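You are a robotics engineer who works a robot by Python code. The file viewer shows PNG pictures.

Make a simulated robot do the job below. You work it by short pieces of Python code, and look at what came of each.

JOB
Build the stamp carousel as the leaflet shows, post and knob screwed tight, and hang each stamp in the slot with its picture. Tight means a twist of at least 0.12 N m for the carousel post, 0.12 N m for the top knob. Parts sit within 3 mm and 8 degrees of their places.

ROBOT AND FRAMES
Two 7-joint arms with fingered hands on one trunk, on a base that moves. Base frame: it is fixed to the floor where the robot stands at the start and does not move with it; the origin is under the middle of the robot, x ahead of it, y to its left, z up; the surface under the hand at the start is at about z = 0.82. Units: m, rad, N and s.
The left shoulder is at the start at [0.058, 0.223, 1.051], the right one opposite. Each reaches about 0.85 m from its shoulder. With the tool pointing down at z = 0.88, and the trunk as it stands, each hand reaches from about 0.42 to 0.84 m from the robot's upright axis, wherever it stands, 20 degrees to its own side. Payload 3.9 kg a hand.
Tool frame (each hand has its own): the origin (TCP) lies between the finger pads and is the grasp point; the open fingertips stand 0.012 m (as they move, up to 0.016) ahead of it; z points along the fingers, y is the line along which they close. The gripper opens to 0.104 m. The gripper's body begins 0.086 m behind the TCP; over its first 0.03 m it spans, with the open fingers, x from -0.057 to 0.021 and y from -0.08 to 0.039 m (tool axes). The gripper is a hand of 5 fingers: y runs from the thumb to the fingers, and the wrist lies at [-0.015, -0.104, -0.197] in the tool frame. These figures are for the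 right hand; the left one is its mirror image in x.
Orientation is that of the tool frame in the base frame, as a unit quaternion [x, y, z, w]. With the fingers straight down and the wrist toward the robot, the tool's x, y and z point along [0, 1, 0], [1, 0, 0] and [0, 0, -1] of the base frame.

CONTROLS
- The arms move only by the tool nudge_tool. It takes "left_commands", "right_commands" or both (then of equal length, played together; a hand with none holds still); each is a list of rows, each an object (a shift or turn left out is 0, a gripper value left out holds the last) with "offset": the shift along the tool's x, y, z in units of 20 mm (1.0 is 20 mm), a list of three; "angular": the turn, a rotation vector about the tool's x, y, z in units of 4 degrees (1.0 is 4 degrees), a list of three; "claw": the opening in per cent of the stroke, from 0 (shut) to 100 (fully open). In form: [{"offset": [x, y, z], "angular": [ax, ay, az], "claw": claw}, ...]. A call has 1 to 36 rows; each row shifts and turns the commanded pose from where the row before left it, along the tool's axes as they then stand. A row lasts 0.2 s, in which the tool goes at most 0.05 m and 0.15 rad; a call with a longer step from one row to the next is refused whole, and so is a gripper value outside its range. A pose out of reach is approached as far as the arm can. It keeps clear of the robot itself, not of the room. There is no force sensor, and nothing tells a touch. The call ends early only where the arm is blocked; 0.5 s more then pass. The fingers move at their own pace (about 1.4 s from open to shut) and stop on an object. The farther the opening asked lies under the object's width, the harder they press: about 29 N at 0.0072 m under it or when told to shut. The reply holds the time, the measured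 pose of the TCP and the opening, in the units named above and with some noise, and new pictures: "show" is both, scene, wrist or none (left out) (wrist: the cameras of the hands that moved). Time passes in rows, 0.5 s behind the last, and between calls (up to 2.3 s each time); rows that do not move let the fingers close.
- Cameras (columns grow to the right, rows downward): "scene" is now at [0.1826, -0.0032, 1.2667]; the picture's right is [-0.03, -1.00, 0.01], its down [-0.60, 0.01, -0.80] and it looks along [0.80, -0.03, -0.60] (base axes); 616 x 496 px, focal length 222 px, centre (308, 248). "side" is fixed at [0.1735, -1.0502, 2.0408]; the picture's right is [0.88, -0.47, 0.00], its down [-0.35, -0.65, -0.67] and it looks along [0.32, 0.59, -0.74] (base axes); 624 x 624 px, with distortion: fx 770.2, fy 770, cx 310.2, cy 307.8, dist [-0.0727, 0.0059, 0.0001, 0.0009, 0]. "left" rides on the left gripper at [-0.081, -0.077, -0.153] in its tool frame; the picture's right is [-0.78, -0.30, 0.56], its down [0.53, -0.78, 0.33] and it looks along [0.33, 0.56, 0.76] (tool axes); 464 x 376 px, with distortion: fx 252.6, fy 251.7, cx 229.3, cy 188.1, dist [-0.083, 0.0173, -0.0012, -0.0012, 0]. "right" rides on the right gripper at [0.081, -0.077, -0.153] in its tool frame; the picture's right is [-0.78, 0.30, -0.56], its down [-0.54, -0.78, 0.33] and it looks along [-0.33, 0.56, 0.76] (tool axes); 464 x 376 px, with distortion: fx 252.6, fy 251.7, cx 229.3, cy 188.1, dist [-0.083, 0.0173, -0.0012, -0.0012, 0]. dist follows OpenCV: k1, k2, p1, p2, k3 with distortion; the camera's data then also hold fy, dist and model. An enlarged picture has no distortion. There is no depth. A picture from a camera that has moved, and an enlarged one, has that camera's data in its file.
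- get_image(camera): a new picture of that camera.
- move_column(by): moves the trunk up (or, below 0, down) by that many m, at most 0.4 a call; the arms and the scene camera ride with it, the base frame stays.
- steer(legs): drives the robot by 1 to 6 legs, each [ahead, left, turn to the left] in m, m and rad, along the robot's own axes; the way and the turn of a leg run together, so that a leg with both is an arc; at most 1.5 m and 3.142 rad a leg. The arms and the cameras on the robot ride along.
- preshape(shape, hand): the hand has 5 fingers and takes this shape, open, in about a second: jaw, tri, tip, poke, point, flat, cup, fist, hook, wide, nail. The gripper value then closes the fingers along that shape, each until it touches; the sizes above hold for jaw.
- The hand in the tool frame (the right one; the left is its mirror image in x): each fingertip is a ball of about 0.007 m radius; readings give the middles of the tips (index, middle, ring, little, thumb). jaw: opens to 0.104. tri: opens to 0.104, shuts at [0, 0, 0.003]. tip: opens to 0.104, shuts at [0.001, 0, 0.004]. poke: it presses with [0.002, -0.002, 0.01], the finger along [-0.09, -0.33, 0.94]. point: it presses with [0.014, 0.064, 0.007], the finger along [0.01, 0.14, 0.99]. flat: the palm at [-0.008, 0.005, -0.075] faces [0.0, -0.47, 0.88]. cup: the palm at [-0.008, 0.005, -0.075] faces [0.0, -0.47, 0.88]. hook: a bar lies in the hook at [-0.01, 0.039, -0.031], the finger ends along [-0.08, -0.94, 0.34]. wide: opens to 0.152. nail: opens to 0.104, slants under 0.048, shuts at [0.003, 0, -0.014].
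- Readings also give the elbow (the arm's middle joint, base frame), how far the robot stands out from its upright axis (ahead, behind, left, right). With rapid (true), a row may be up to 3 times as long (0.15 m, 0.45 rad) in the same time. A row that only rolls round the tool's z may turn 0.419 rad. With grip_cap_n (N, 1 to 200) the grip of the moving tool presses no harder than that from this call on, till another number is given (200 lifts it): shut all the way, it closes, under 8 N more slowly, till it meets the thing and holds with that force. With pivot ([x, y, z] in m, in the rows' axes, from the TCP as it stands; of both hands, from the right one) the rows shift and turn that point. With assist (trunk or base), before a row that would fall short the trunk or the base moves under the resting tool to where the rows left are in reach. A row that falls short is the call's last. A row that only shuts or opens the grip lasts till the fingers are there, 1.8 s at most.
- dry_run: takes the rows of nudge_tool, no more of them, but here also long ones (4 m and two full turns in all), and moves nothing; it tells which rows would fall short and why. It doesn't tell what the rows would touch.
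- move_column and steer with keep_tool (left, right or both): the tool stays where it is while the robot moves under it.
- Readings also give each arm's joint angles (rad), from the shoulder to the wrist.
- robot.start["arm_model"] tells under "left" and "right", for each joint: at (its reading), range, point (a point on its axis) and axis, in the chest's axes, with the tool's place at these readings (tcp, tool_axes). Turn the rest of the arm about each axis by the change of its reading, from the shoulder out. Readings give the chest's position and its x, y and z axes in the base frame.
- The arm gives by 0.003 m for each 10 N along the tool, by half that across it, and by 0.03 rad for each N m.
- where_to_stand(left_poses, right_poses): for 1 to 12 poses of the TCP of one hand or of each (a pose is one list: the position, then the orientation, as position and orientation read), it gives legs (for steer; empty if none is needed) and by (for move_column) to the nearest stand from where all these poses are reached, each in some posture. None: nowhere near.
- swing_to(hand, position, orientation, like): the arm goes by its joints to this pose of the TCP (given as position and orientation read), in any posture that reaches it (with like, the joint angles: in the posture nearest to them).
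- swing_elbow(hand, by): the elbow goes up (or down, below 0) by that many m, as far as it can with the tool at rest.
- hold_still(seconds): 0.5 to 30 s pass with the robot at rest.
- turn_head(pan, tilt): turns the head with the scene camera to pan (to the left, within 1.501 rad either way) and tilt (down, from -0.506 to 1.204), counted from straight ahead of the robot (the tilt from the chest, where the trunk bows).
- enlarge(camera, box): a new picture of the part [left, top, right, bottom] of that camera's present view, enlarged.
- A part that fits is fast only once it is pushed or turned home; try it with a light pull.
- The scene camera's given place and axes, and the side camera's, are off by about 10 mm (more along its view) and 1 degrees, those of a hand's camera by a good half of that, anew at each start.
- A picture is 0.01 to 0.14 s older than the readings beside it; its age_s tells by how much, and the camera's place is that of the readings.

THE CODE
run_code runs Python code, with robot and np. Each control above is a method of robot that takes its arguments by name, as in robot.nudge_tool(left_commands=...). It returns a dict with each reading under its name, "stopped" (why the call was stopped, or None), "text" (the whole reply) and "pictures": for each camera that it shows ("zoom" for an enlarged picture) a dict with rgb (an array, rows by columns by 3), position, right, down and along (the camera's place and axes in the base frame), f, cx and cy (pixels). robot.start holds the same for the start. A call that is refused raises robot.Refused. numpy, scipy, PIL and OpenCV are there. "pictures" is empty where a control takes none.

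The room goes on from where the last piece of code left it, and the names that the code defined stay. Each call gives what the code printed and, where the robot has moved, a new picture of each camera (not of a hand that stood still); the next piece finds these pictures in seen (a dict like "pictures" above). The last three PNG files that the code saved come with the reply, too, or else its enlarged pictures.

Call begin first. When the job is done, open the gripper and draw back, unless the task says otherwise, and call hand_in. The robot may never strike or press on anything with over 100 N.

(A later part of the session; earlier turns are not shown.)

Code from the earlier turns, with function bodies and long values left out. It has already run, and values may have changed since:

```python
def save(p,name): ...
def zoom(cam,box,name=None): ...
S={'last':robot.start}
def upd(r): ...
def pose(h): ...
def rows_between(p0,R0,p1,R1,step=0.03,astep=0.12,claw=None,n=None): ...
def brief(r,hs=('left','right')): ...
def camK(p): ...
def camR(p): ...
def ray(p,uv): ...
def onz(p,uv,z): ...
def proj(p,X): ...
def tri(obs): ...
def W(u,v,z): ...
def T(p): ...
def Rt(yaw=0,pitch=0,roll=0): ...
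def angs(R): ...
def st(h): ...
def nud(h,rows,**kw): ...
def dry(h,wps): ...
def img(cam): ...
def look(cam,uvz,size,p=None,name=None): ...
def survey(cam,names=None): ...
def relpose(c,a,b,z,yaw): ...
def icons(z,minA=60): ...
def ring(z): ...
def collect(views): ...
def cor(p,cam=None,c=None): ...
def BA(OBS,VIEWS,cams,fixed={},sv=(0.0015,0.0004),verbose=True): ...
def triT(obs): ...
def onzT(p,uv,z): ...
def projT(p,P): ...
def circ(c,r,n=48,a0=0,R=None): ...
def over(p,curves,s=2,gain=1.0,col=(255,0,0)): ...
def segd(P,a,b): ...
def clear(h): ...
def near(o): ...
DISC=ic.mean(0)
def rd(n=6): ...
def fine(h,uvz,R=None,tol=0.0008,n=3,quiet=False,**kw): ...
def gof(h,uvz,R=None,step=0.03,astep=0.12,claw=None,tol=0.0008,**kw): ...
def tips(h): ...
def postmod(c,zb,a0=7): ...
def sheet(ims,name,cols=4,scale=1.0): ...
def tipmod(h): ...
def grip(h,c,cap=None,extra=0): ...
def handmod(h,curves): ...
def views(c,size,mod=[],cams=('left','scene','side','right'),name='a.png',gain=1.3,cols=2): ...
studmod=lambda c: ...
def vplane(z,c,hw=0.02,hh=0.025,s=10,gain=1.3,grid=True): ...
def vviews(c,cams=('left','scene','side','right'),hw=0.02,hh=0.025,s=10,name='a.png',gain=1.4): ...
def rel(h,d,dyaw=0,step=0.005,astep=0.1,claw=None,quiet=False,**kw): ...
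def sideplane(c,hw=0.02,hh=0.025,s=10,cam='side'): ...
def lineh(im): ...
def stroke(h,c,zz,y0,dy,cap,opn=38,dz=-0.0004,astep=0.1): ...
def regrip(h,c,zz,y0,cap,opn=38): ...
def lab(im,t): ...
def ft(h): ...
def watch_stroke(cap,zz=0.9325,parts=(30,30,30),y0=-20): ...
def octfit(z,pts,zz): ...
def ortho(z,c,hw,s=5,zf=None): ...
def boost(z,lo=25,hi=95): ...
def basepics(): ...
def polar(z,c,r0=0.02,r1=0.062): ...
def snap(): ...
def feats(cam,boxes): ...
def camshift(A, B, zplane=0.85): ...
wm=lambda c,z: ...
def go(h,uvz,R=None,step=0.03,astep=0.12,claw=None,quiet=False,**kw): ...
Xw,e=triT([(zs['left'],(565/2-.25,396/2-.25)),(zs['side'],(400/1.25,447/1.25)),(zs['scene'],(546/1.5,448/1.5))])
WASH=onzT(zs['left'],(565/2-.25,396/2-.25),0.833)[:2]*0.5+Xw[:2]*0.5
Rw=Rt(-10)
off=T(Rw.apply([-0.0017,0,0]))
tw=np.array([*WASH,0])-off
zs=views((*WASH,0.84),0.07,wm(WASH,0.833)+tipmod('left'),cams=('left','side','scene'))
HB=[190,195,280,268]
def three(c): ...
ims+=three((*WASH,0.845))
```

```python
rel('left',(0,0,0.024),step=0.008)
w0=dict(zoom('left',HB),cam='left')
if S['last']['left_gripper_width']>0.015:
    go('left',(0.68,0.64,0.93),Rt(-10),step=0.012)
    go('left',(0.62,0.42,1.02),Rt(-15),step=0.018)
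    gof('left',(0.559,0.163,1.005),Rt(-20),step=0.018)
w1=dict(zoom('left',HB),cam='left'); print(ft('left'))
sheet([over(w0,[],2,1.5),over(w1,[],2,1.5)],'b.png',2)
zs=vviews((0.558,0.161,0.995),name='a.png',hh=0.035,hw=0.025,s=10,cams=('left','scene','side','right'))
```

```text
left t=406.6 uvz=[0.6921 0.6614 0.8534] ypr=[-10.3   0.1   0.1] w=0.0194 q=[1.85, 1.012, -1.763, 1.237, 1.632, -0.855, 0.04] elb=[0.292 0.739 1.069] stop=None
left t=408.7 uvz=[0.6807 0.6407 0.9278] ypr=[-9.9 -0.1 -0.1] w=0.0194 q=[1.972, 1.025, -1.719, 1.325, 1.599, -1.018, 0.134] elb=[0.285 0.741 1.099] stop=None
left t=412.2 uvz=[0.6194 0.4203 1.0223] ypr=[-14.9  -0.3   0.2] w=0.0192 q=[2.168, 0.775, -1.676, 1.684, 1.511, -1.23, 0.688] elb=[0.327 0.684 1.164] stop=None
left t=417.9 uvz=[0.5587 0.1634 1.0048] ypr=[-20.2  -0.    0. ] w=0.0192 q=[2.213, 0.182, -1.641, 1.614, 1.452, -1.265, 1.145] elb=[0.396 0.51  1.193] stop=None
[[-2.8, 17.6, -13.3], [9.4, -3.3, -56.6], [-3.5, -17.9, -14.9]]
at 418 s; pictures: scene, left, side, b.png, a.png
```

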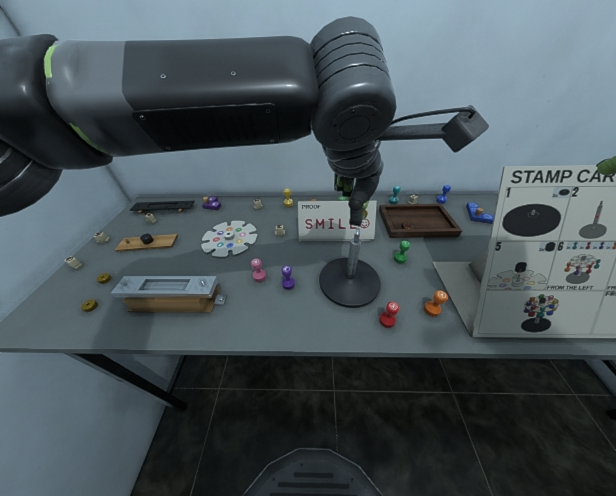

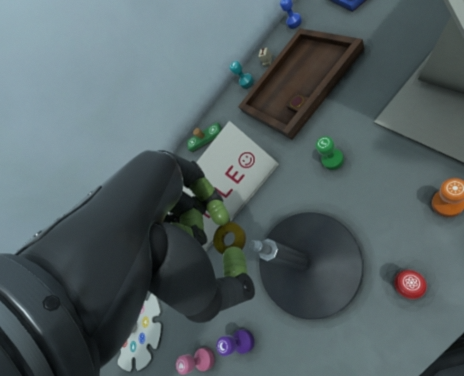

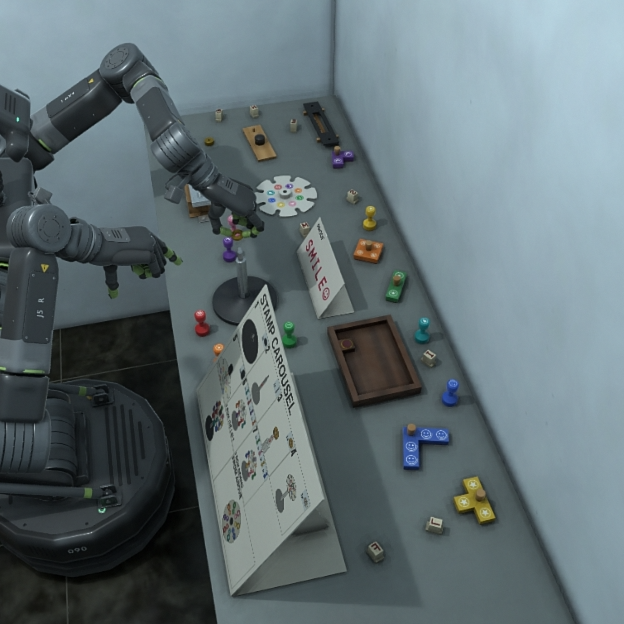

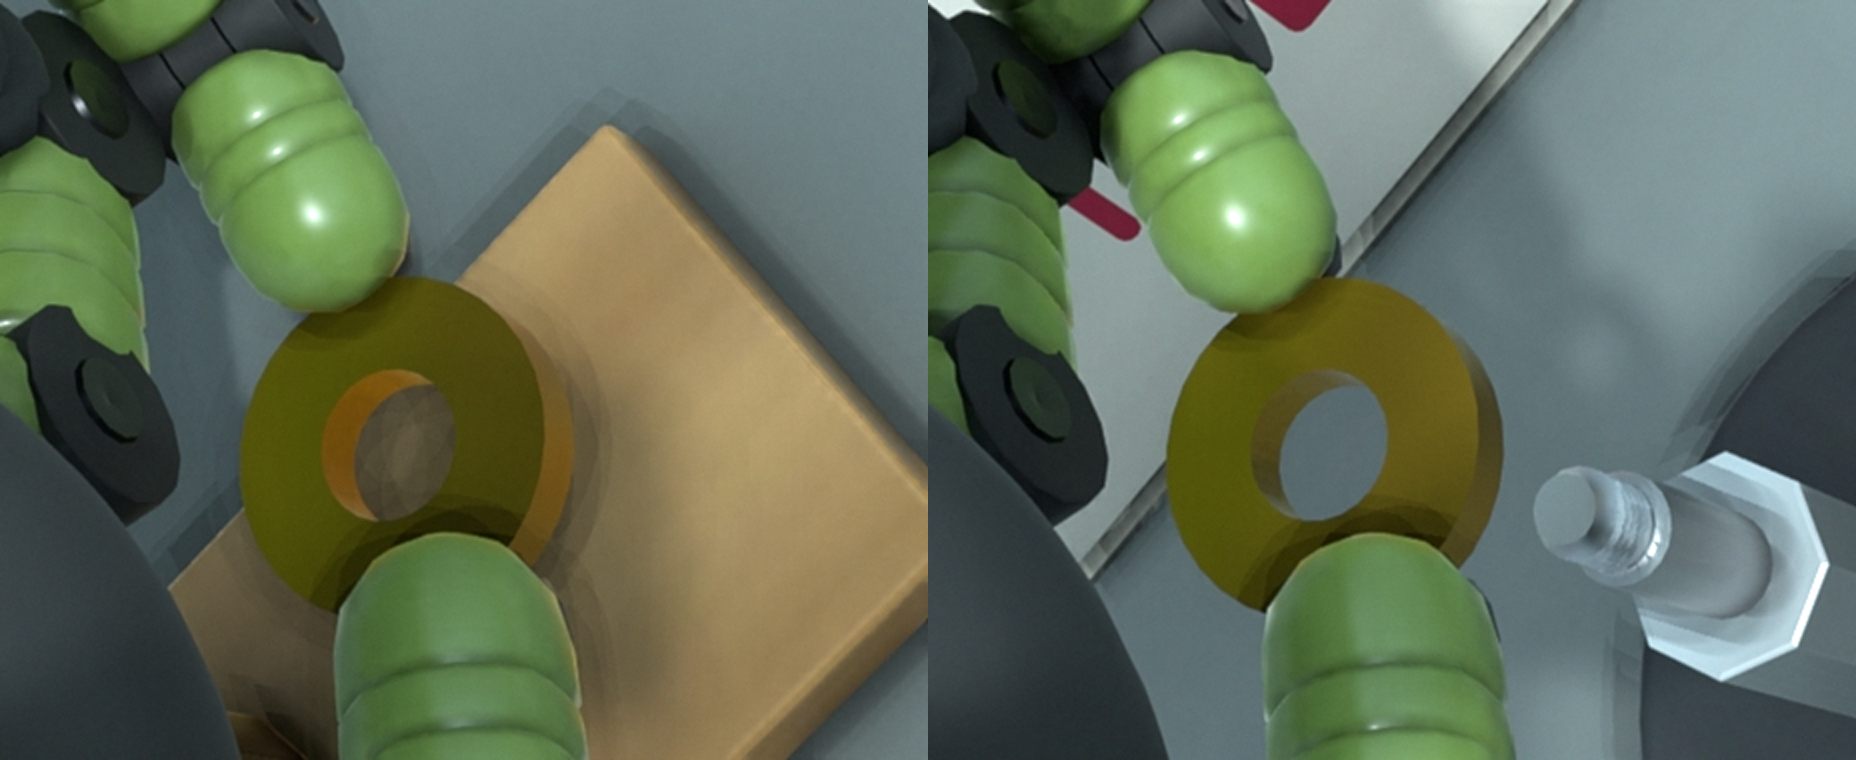

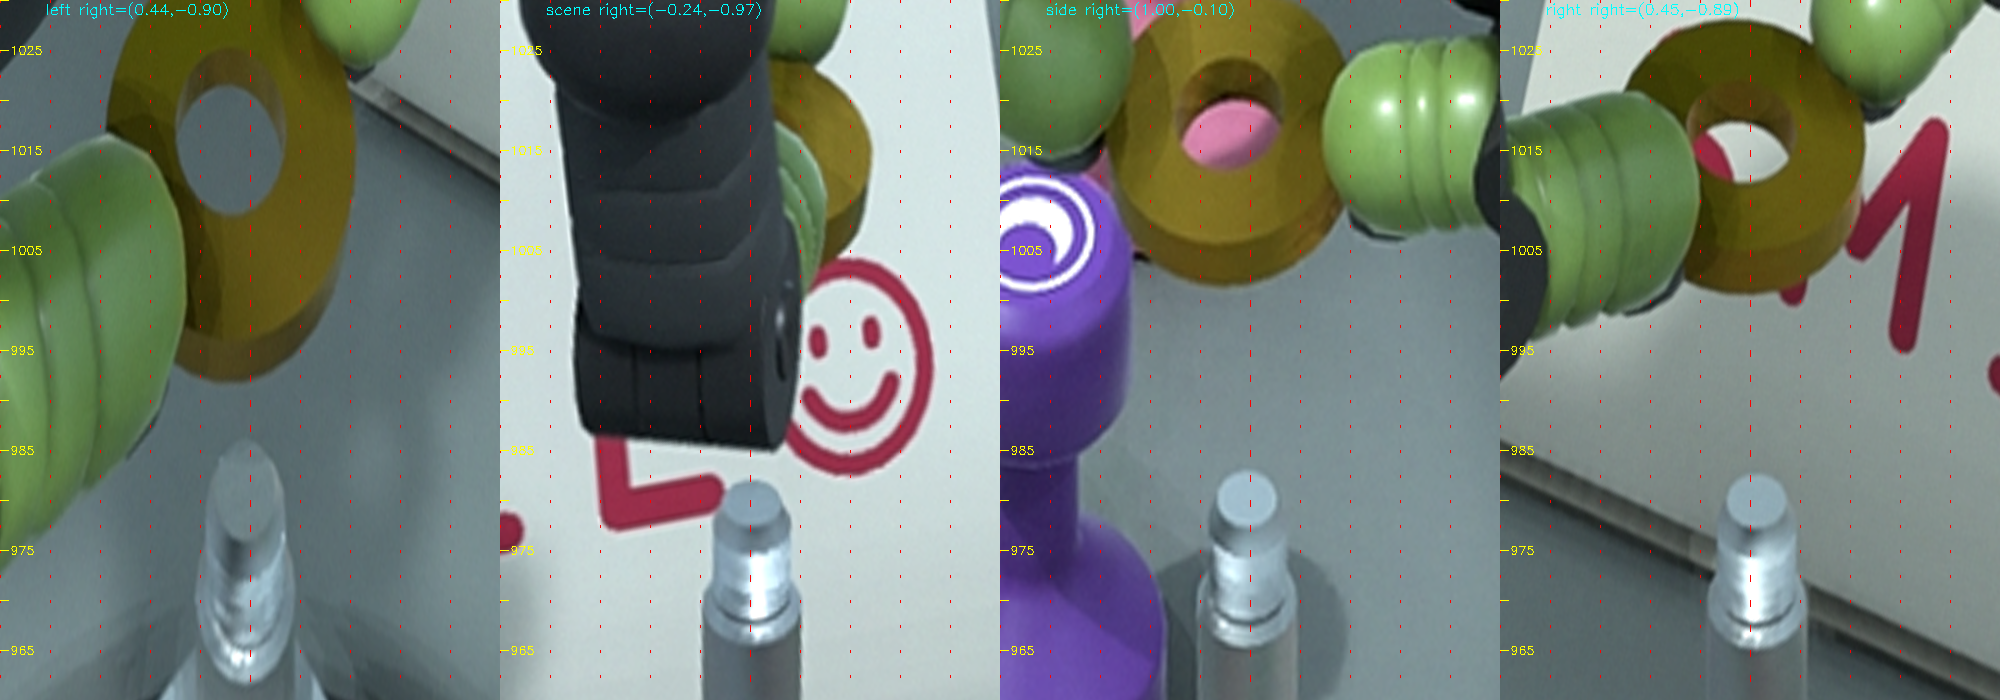

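```python
PC=np.array([0.5578,0.1606])
rel('left',(0.0019,-0.0009,-0.031),step=0.006)
zs=vviews((*PC,0.978),name='a.png',hh=0.025,hw=0.025,s=10,cams=('left','scene','side','right'))
```

```text
left t=419.4 uvz=[0.5624 0.1599 0.9739] ypr=[-20.2  -0.    0. ] w=0.0187 q=[2.161, 0.178, -1.674, 1.639, 1.388, -1.234, 1.185] elb=[0.404 0.507 1.18 ] stop=None
at 419 s; pictures: scene, left, side, a.png
```

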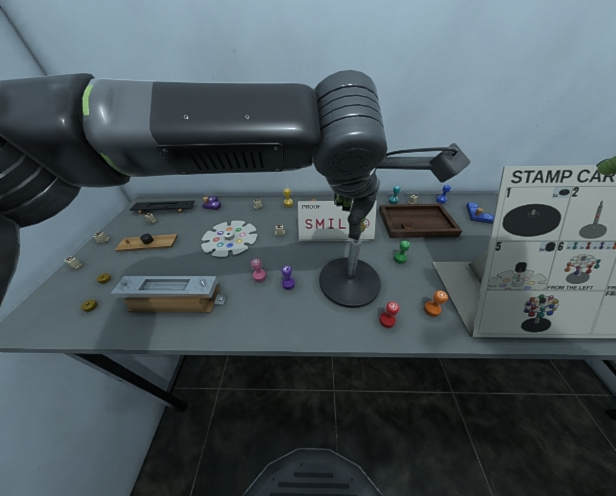

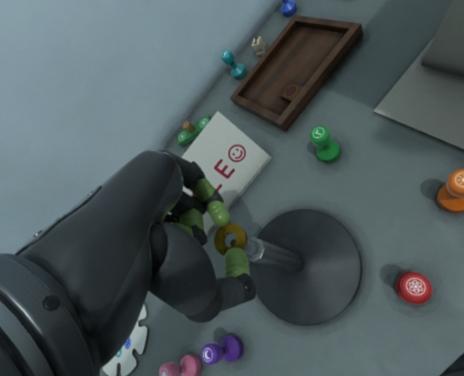

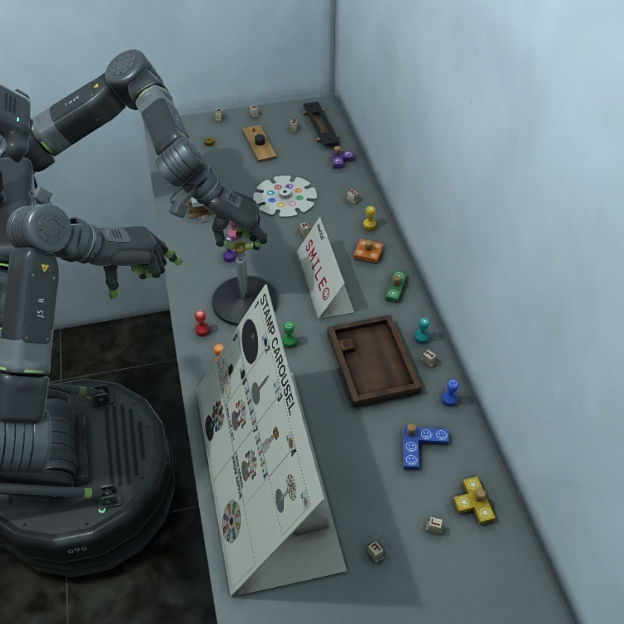

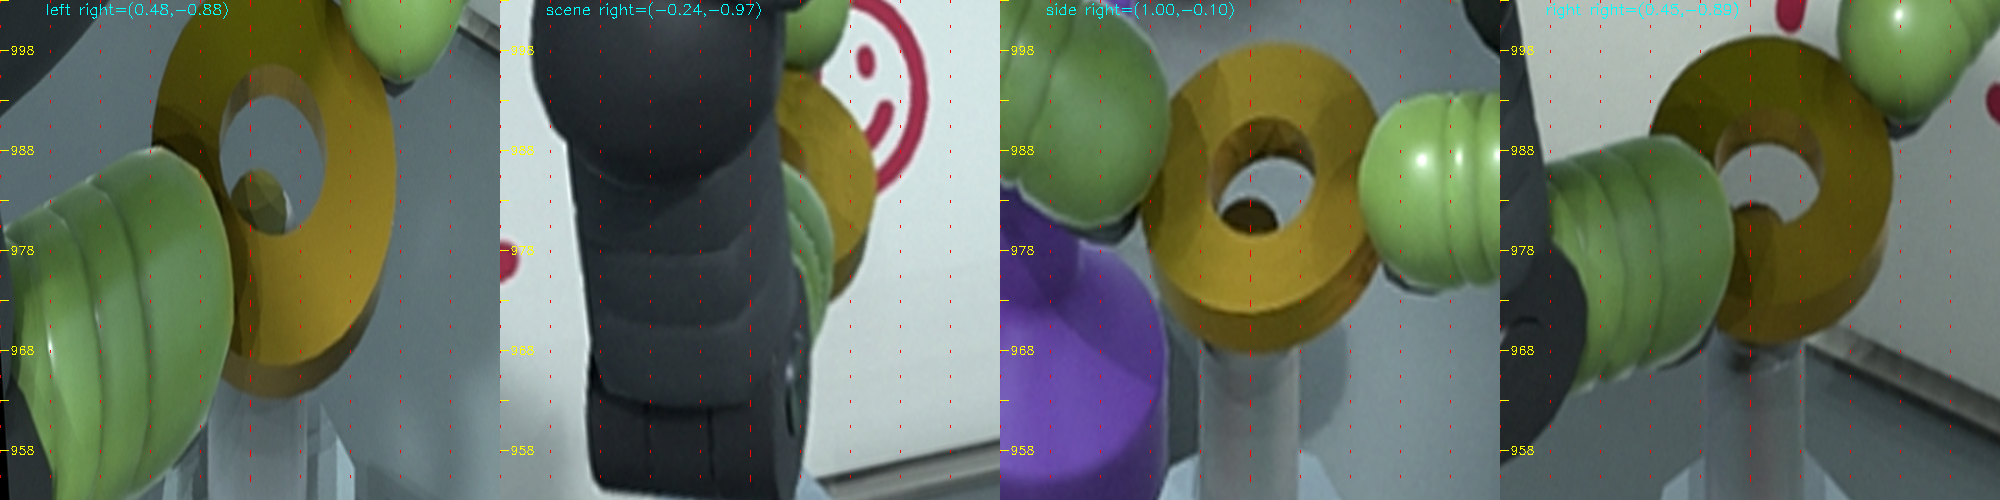

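```python
rel('left',(-0.0013,0.0007,0))
rel('left',(0,0,-0.007),step=0.002)
zs=vviews((*PC,0.975),name='a.png',hh=0.025,hw=0.025,s=10,cams=('left','scene','side','right'))
```

```text
left t=420.0 uvz=[0.5611 0.1612 0.9745] ypr=[-20.2   0.   -0.2] w=0.0187 q=[2.164, 0.178, -1.672, 1.642, 1.389, -1.236, 1.19] elb=[0.405 0.509 1.181] stop=None
left t=421.1 uvz=[0.5596 0.1619 0.9679] ypr=[-20.2   0.   -0.2] w=0.0187 q=[2.154, 0.183, -1.679, 1.656, 1.374, -1.23, 1.203] elb=[0.409 0.511 1.173] stop=None
at 421 s; pictures: scene, left, side, a.png
```

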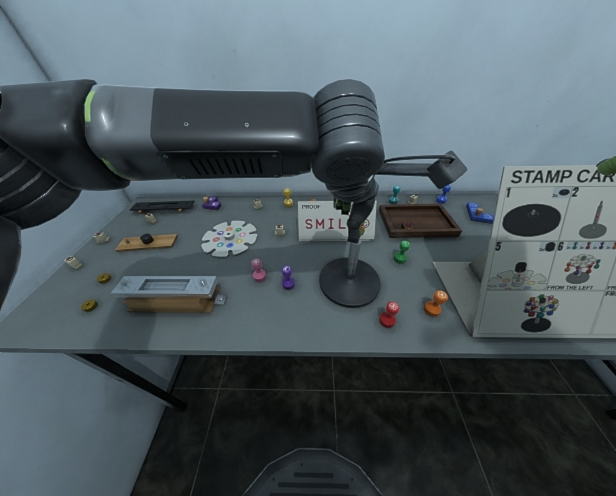

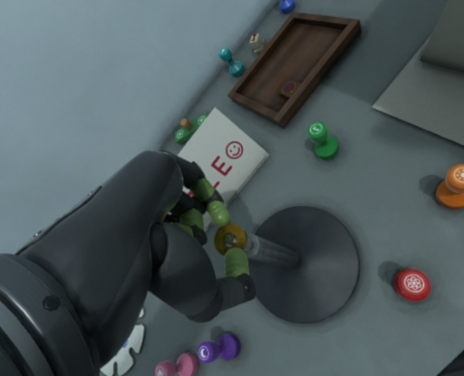

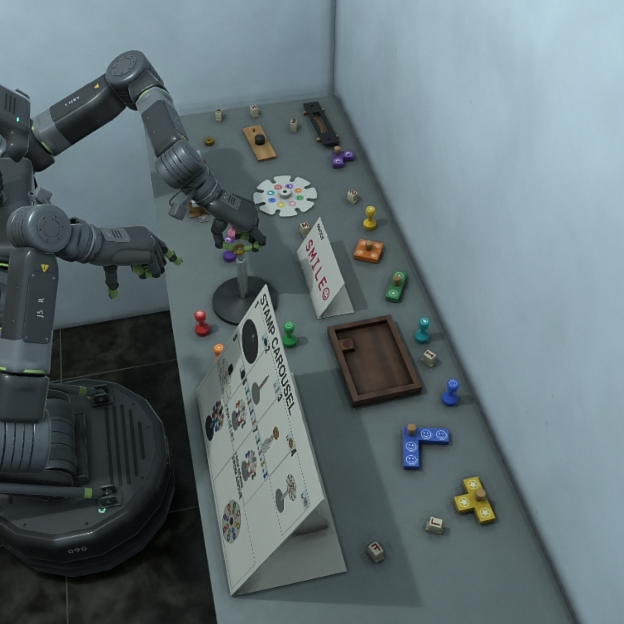

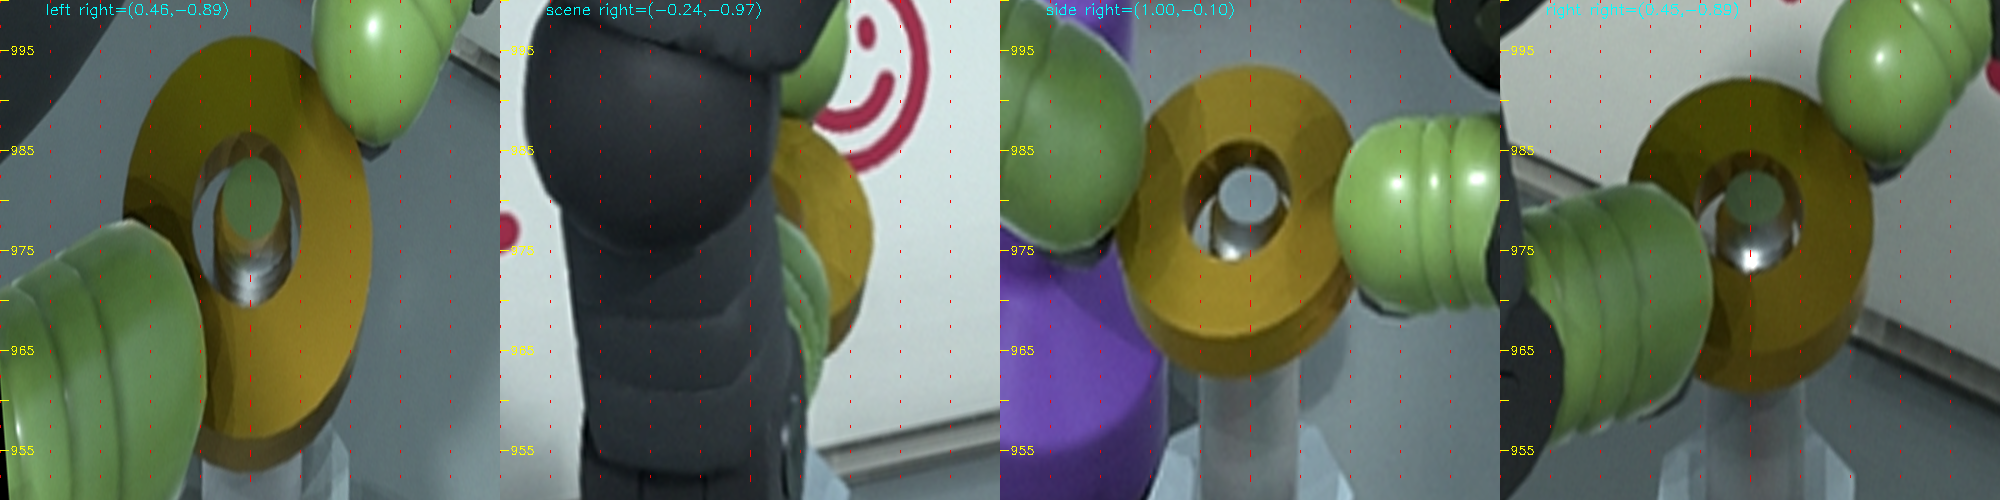

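```python
rel('left',(0.0006,0,-0.005),step=0.002)
zs=vviews((*PC,0.97),name='b.png',hh=0.025,hw=0.025,s=10,cams=('left','scene','side','right'))
nud('left',[{'claw':26},{},{'claw':38},{},{}])
zs=vviews((*PC,0.962),name='a.png',hh=0.028,hw=0.025,s=10,cams=('left','scene','side','right'))
```

```text
left t=422.0 uvz=[0.5604 0.1618 0.9622] ypr=[-20.6  -0.1  -0.1] w=0.0188 q=[2.145, 0.182, -1.684, 1.66, 1.361, -1.223, 1.208] elb=[0.409 0.511 1.174] stop=None
at 424 s; pictures: scene, left, side, b.png, a.png
```

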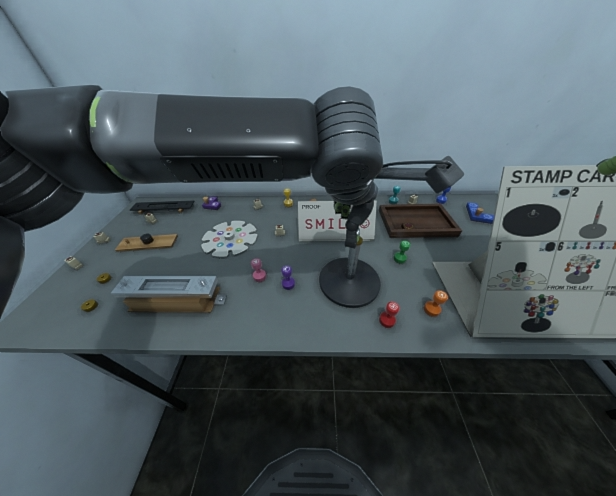

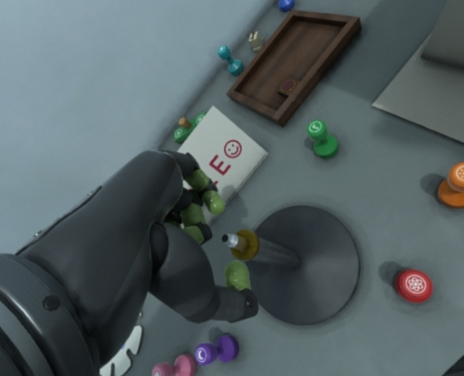

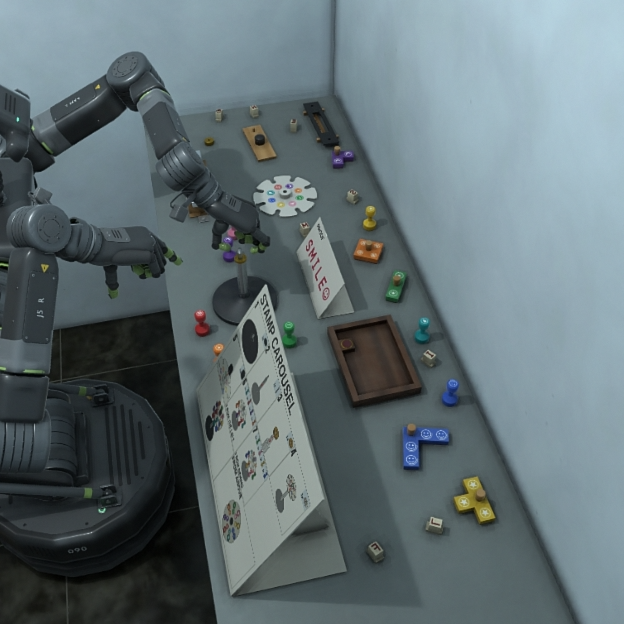

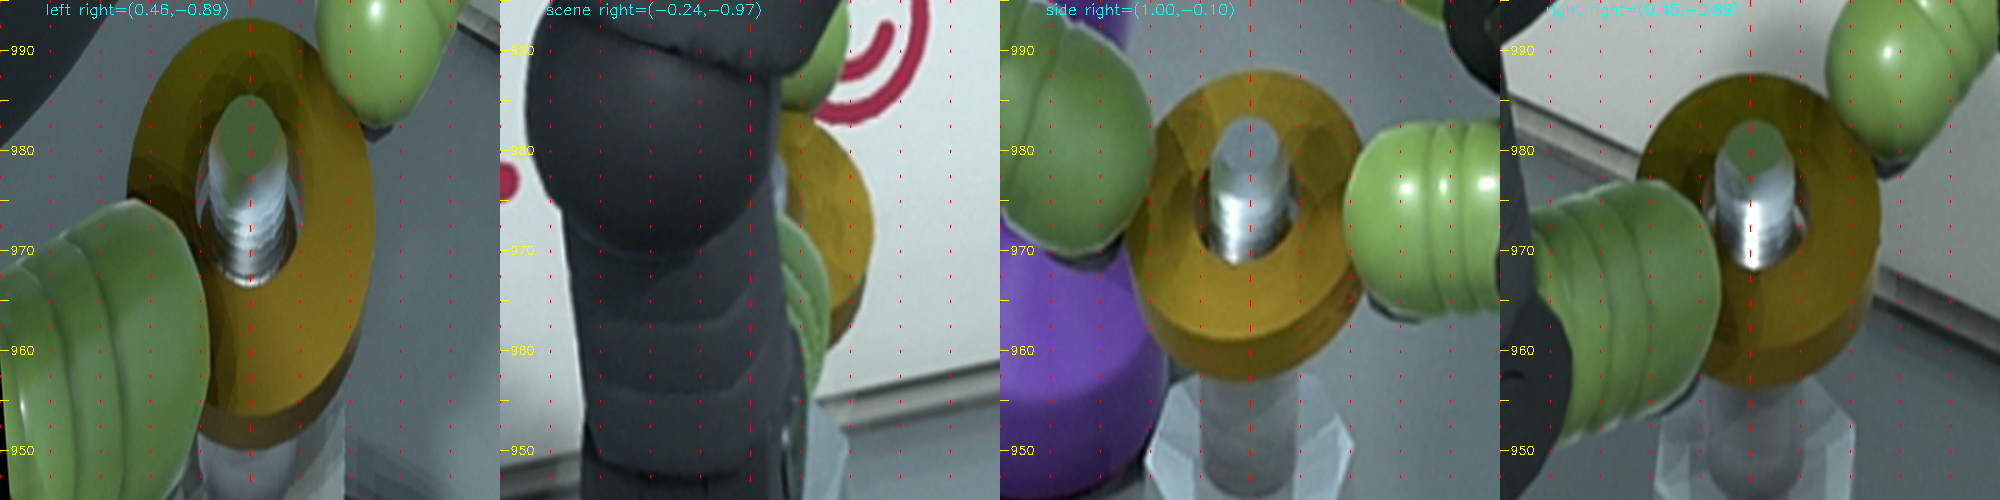

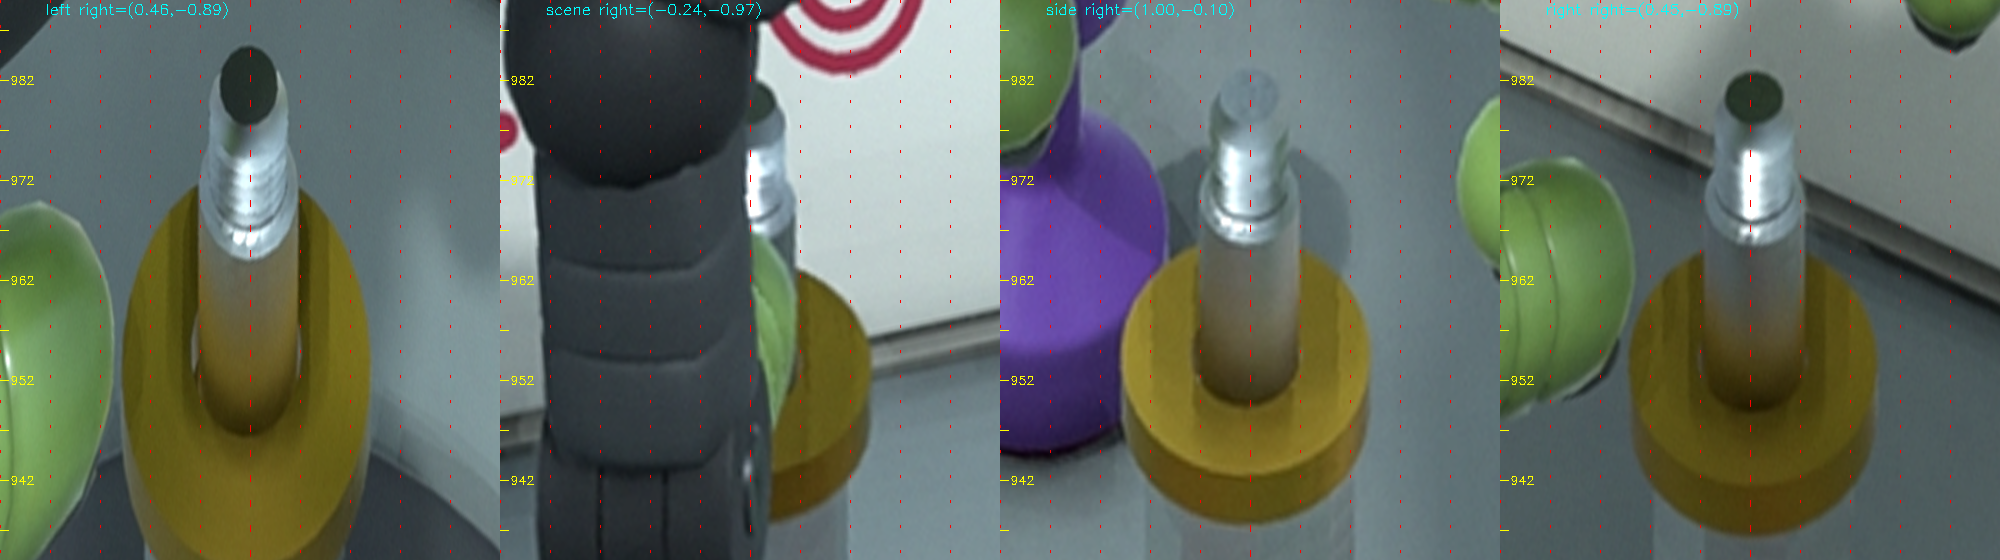

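```python
rel('left',(0,0,0.06),step=0.012)
go('left',(0.68,0.44,1.0),Rt(0))
r=upd(robot.preshape(shape='tri',hand='left'))
go('left',(*DISC[:2],0.92),Rt(0),claw=42)
gof('left',(*DISC[:2],0.862),Rt(0),step=0.015)
hm=lambda c,z:[circ([*c,z+0.011],0.014),circ([*c,z+0.011],0.0055),circ([*c,z],0.014)]
zs=views((*DISC[:2],0.845),0.08,hm(DISC[:2],0.826)+tipmod('left'),cams=('left','side','scene'))
```

```text
left t=425.6 uvz=[0.5602 0.162  1.0214] ypr=[-20.3  -0.1  -0.1] w=0.0402 q=[2.222, 0.176, -1.618, 1.58, 1.475, -1.288, 1.114] elb=[0.396 0.51  1.201] stop=None
left t=429.0 uvz=[0.6791 0.4394 1.0019] ypr=[0.3 0.1 0.2] w=0.0402 q=[2.171, 0.667, -1.758, 1.496, 1.415, -1.241, 0.867] elb=[0.351 0.659 1.16 ] stop=None
left t=432.4 uvz=[0.7121 0.4883 0.9196] ypr=[-0.3 -0.1 -0.3] w=0.0439 q=[1.998, 0.724, -1.772, 1.403, 1.344, -1.072, 0.757] elb=[0.357 0.674 1.111] stop=None
left t=436.0 uvz=[0.7135 0.4866 0.8624] ypr=[ 0.5  0.1 -0.2] w=0.0440 q=[1.911, 0.726, -1.824, 1.426, 1.25, -0.974, 0.846] elb=[0.358 0.673 1.09 ] stop=None
at 436 s; pictures: scene, left, side, a.png
```

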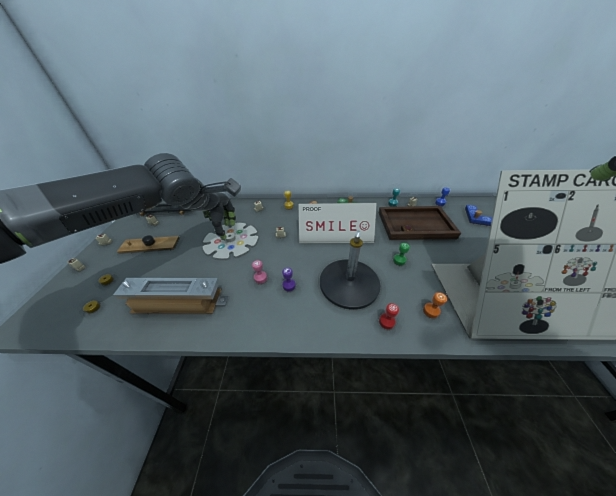

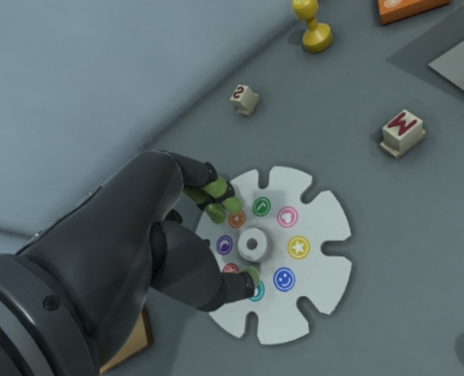

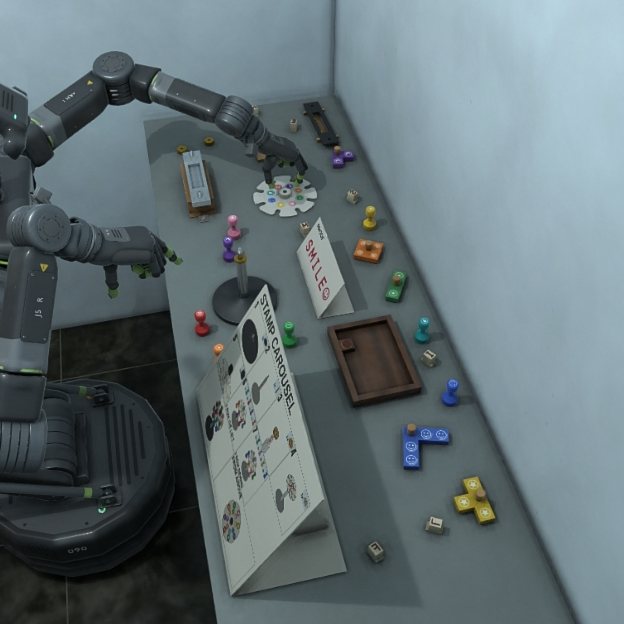

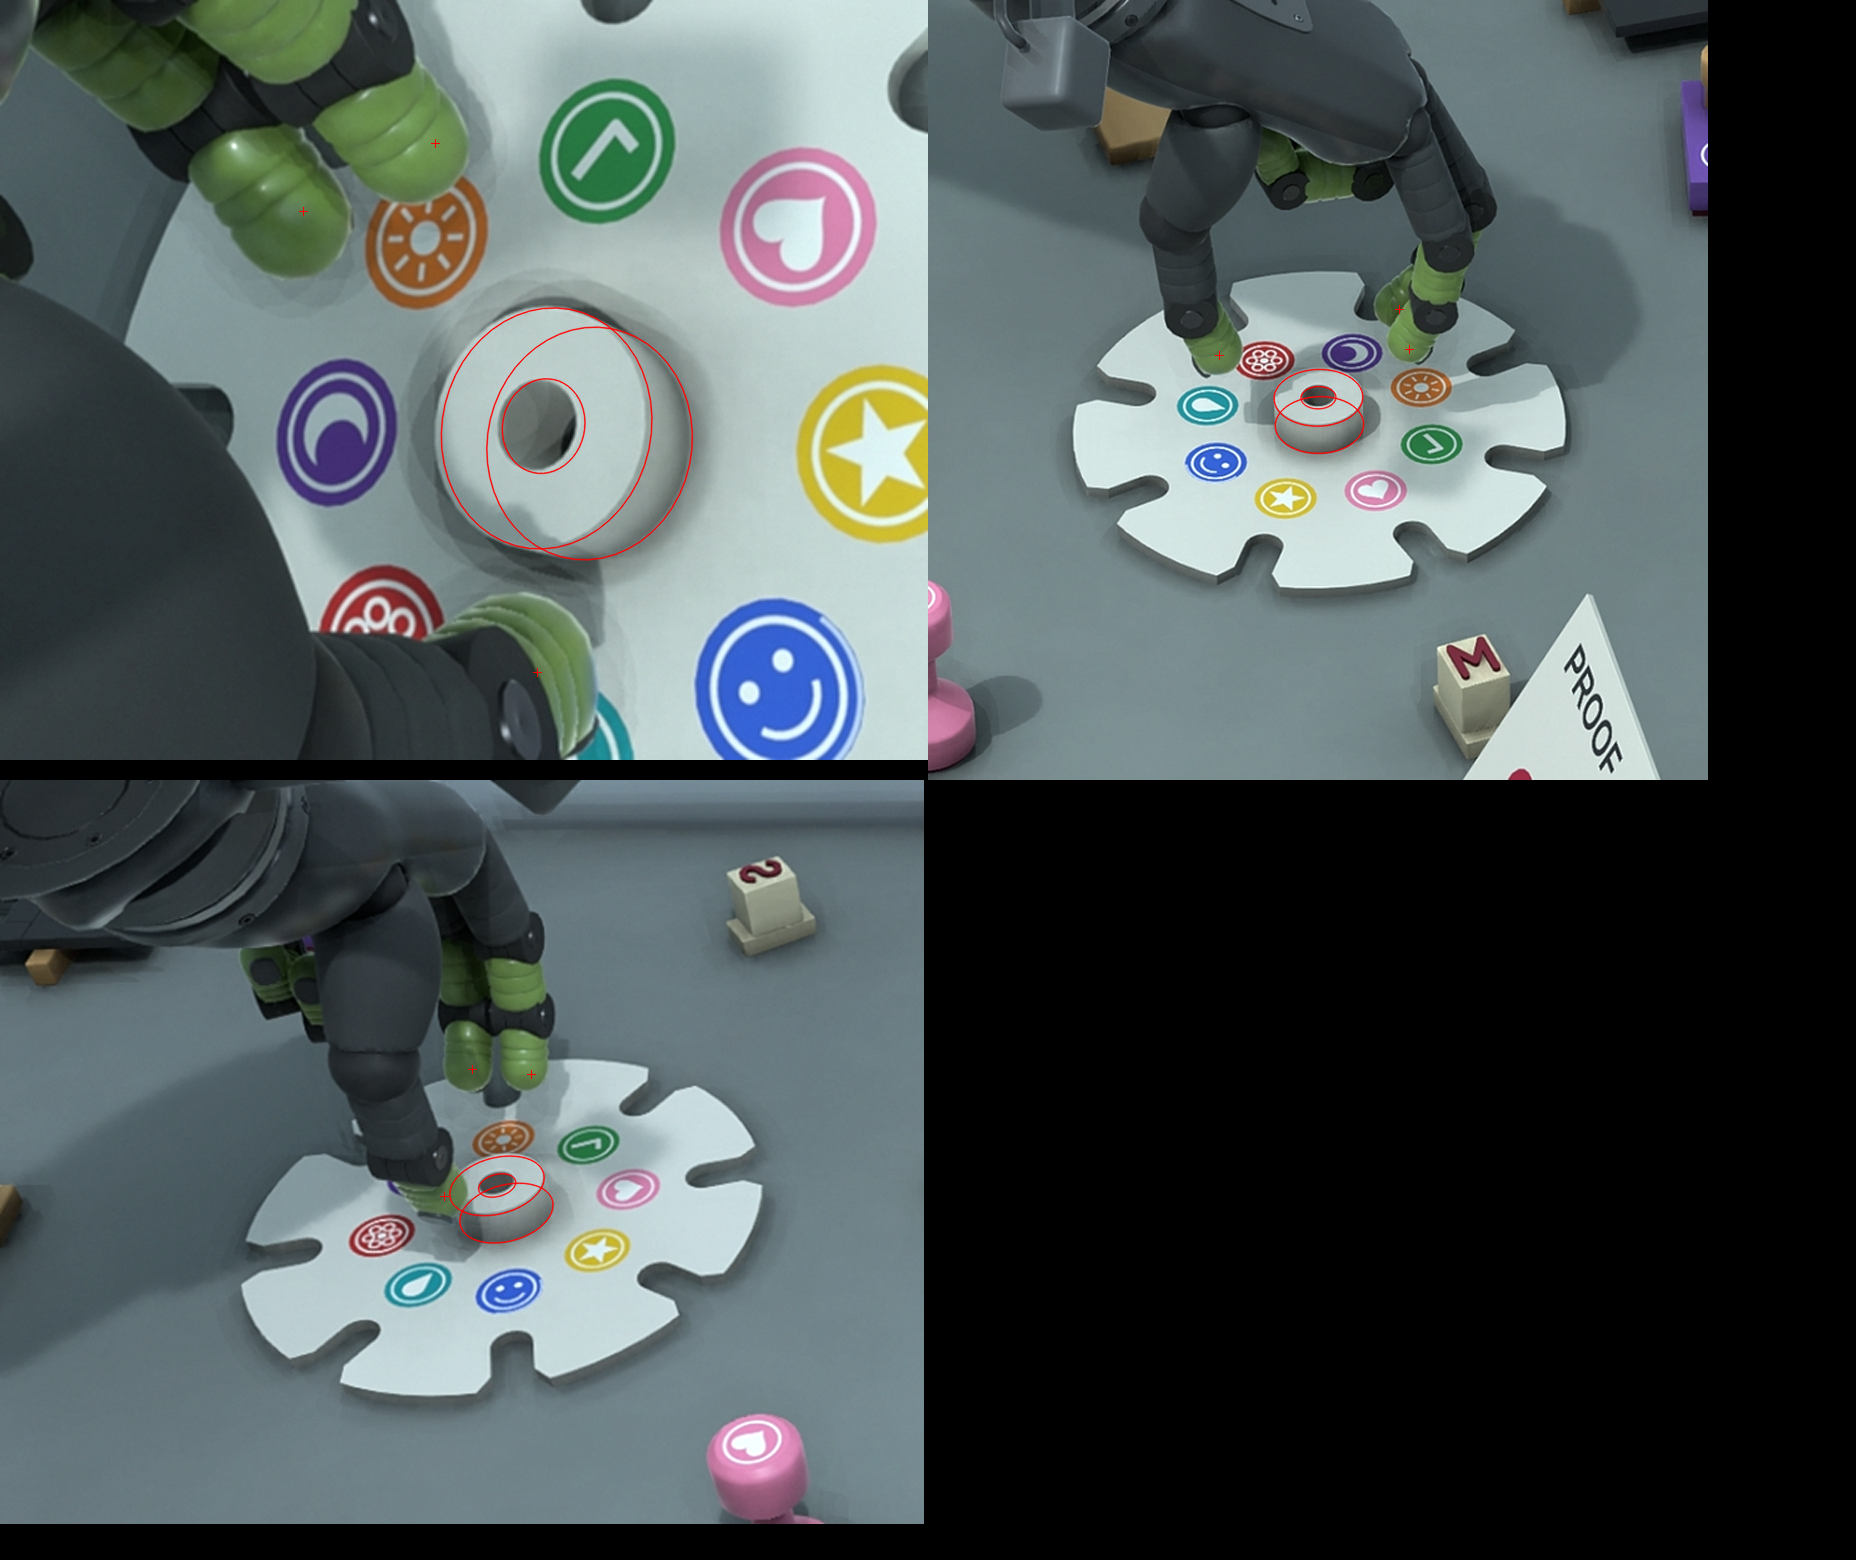

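```python
nud('left',[{'claw':35}])
gof('left',(DISC[0]-0.0005,DISC[1]+0.0004,0.8425),Rt(0),step=0.008)
rel('left',(0,0,-0.0055),step=0.002); print(ft('left'))
grip('left',0,6,4); grip('left',0,12,2); st('left')
HB=[190,195,290,276]
ims=three((*DISC[:2],0.84))
rel('left',(0,0,0.010),step=0.003); nud('left',[{}]*3); print(ft('left'))
ims+=three((*DISC[:2],0.84))
sheet(ims,'a.png',3)
```

```text
left t=439.7 uvz=[0.7141 0.4885 0.8419] ypr=[-0.2 -0.2 -0. ] w=0.0372 q=[1.873, 0.724, -1.824, 1.417, 1.225, -0.946, 0.846] elb=[0.359 0.673 1.082] stop=None
left t=440.9 uvz=[0.7135 0.4876 0.8374] ypr=[-0.1  0.  -0.2] w=0.0372 q=[1.864, 0.724, -1.826, 1.419, 1.216, -0.939, 0.855] elb=[0.361 0.673 1.082] stop=None
[[-9.3, 24.9, 3.8], [9.2, 25.5, 3.5], [0.7, -25.9, 3.1]]
grip left 0.0228 [[-0.0087, 0.0178, 0.0042], [0.009, 0.0153, 0.0044], [0.0001, -0.0198, 0.0034]]
grip left 0.0196 [[-0.009, 0.0169, 0.0047], [0.0093, 0.0146, 0.0039], [0.0003, -0.0192, 0.003]]
left t=443.9 uvz=[0.7135 0.4877 0.8375] ypr=[-0.1  0.  -0.2] w=0.0196 q=[1.864, 0.724, -1.826, 1.419, 1.216, -0.939, 0.855] elb=[0.361 0.673 1.082] stop=None
left t=445.4 uvz=[0.713  0.4876 0.8471] ypr=[-0.1  0.  -0.2] w=0.0194 q=[1.876, 0.728, -1.817, 1.422, 1.229, -0.956, 0.843] elb=[0.358 0.676 1.084] stop=None
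[[-9.0, 16.9, 4.7], [9.3, 14.6, 3.9], [0.3, -19.2, 3.0]]
at 446 s; pictures: scene, left, side, a.png
```

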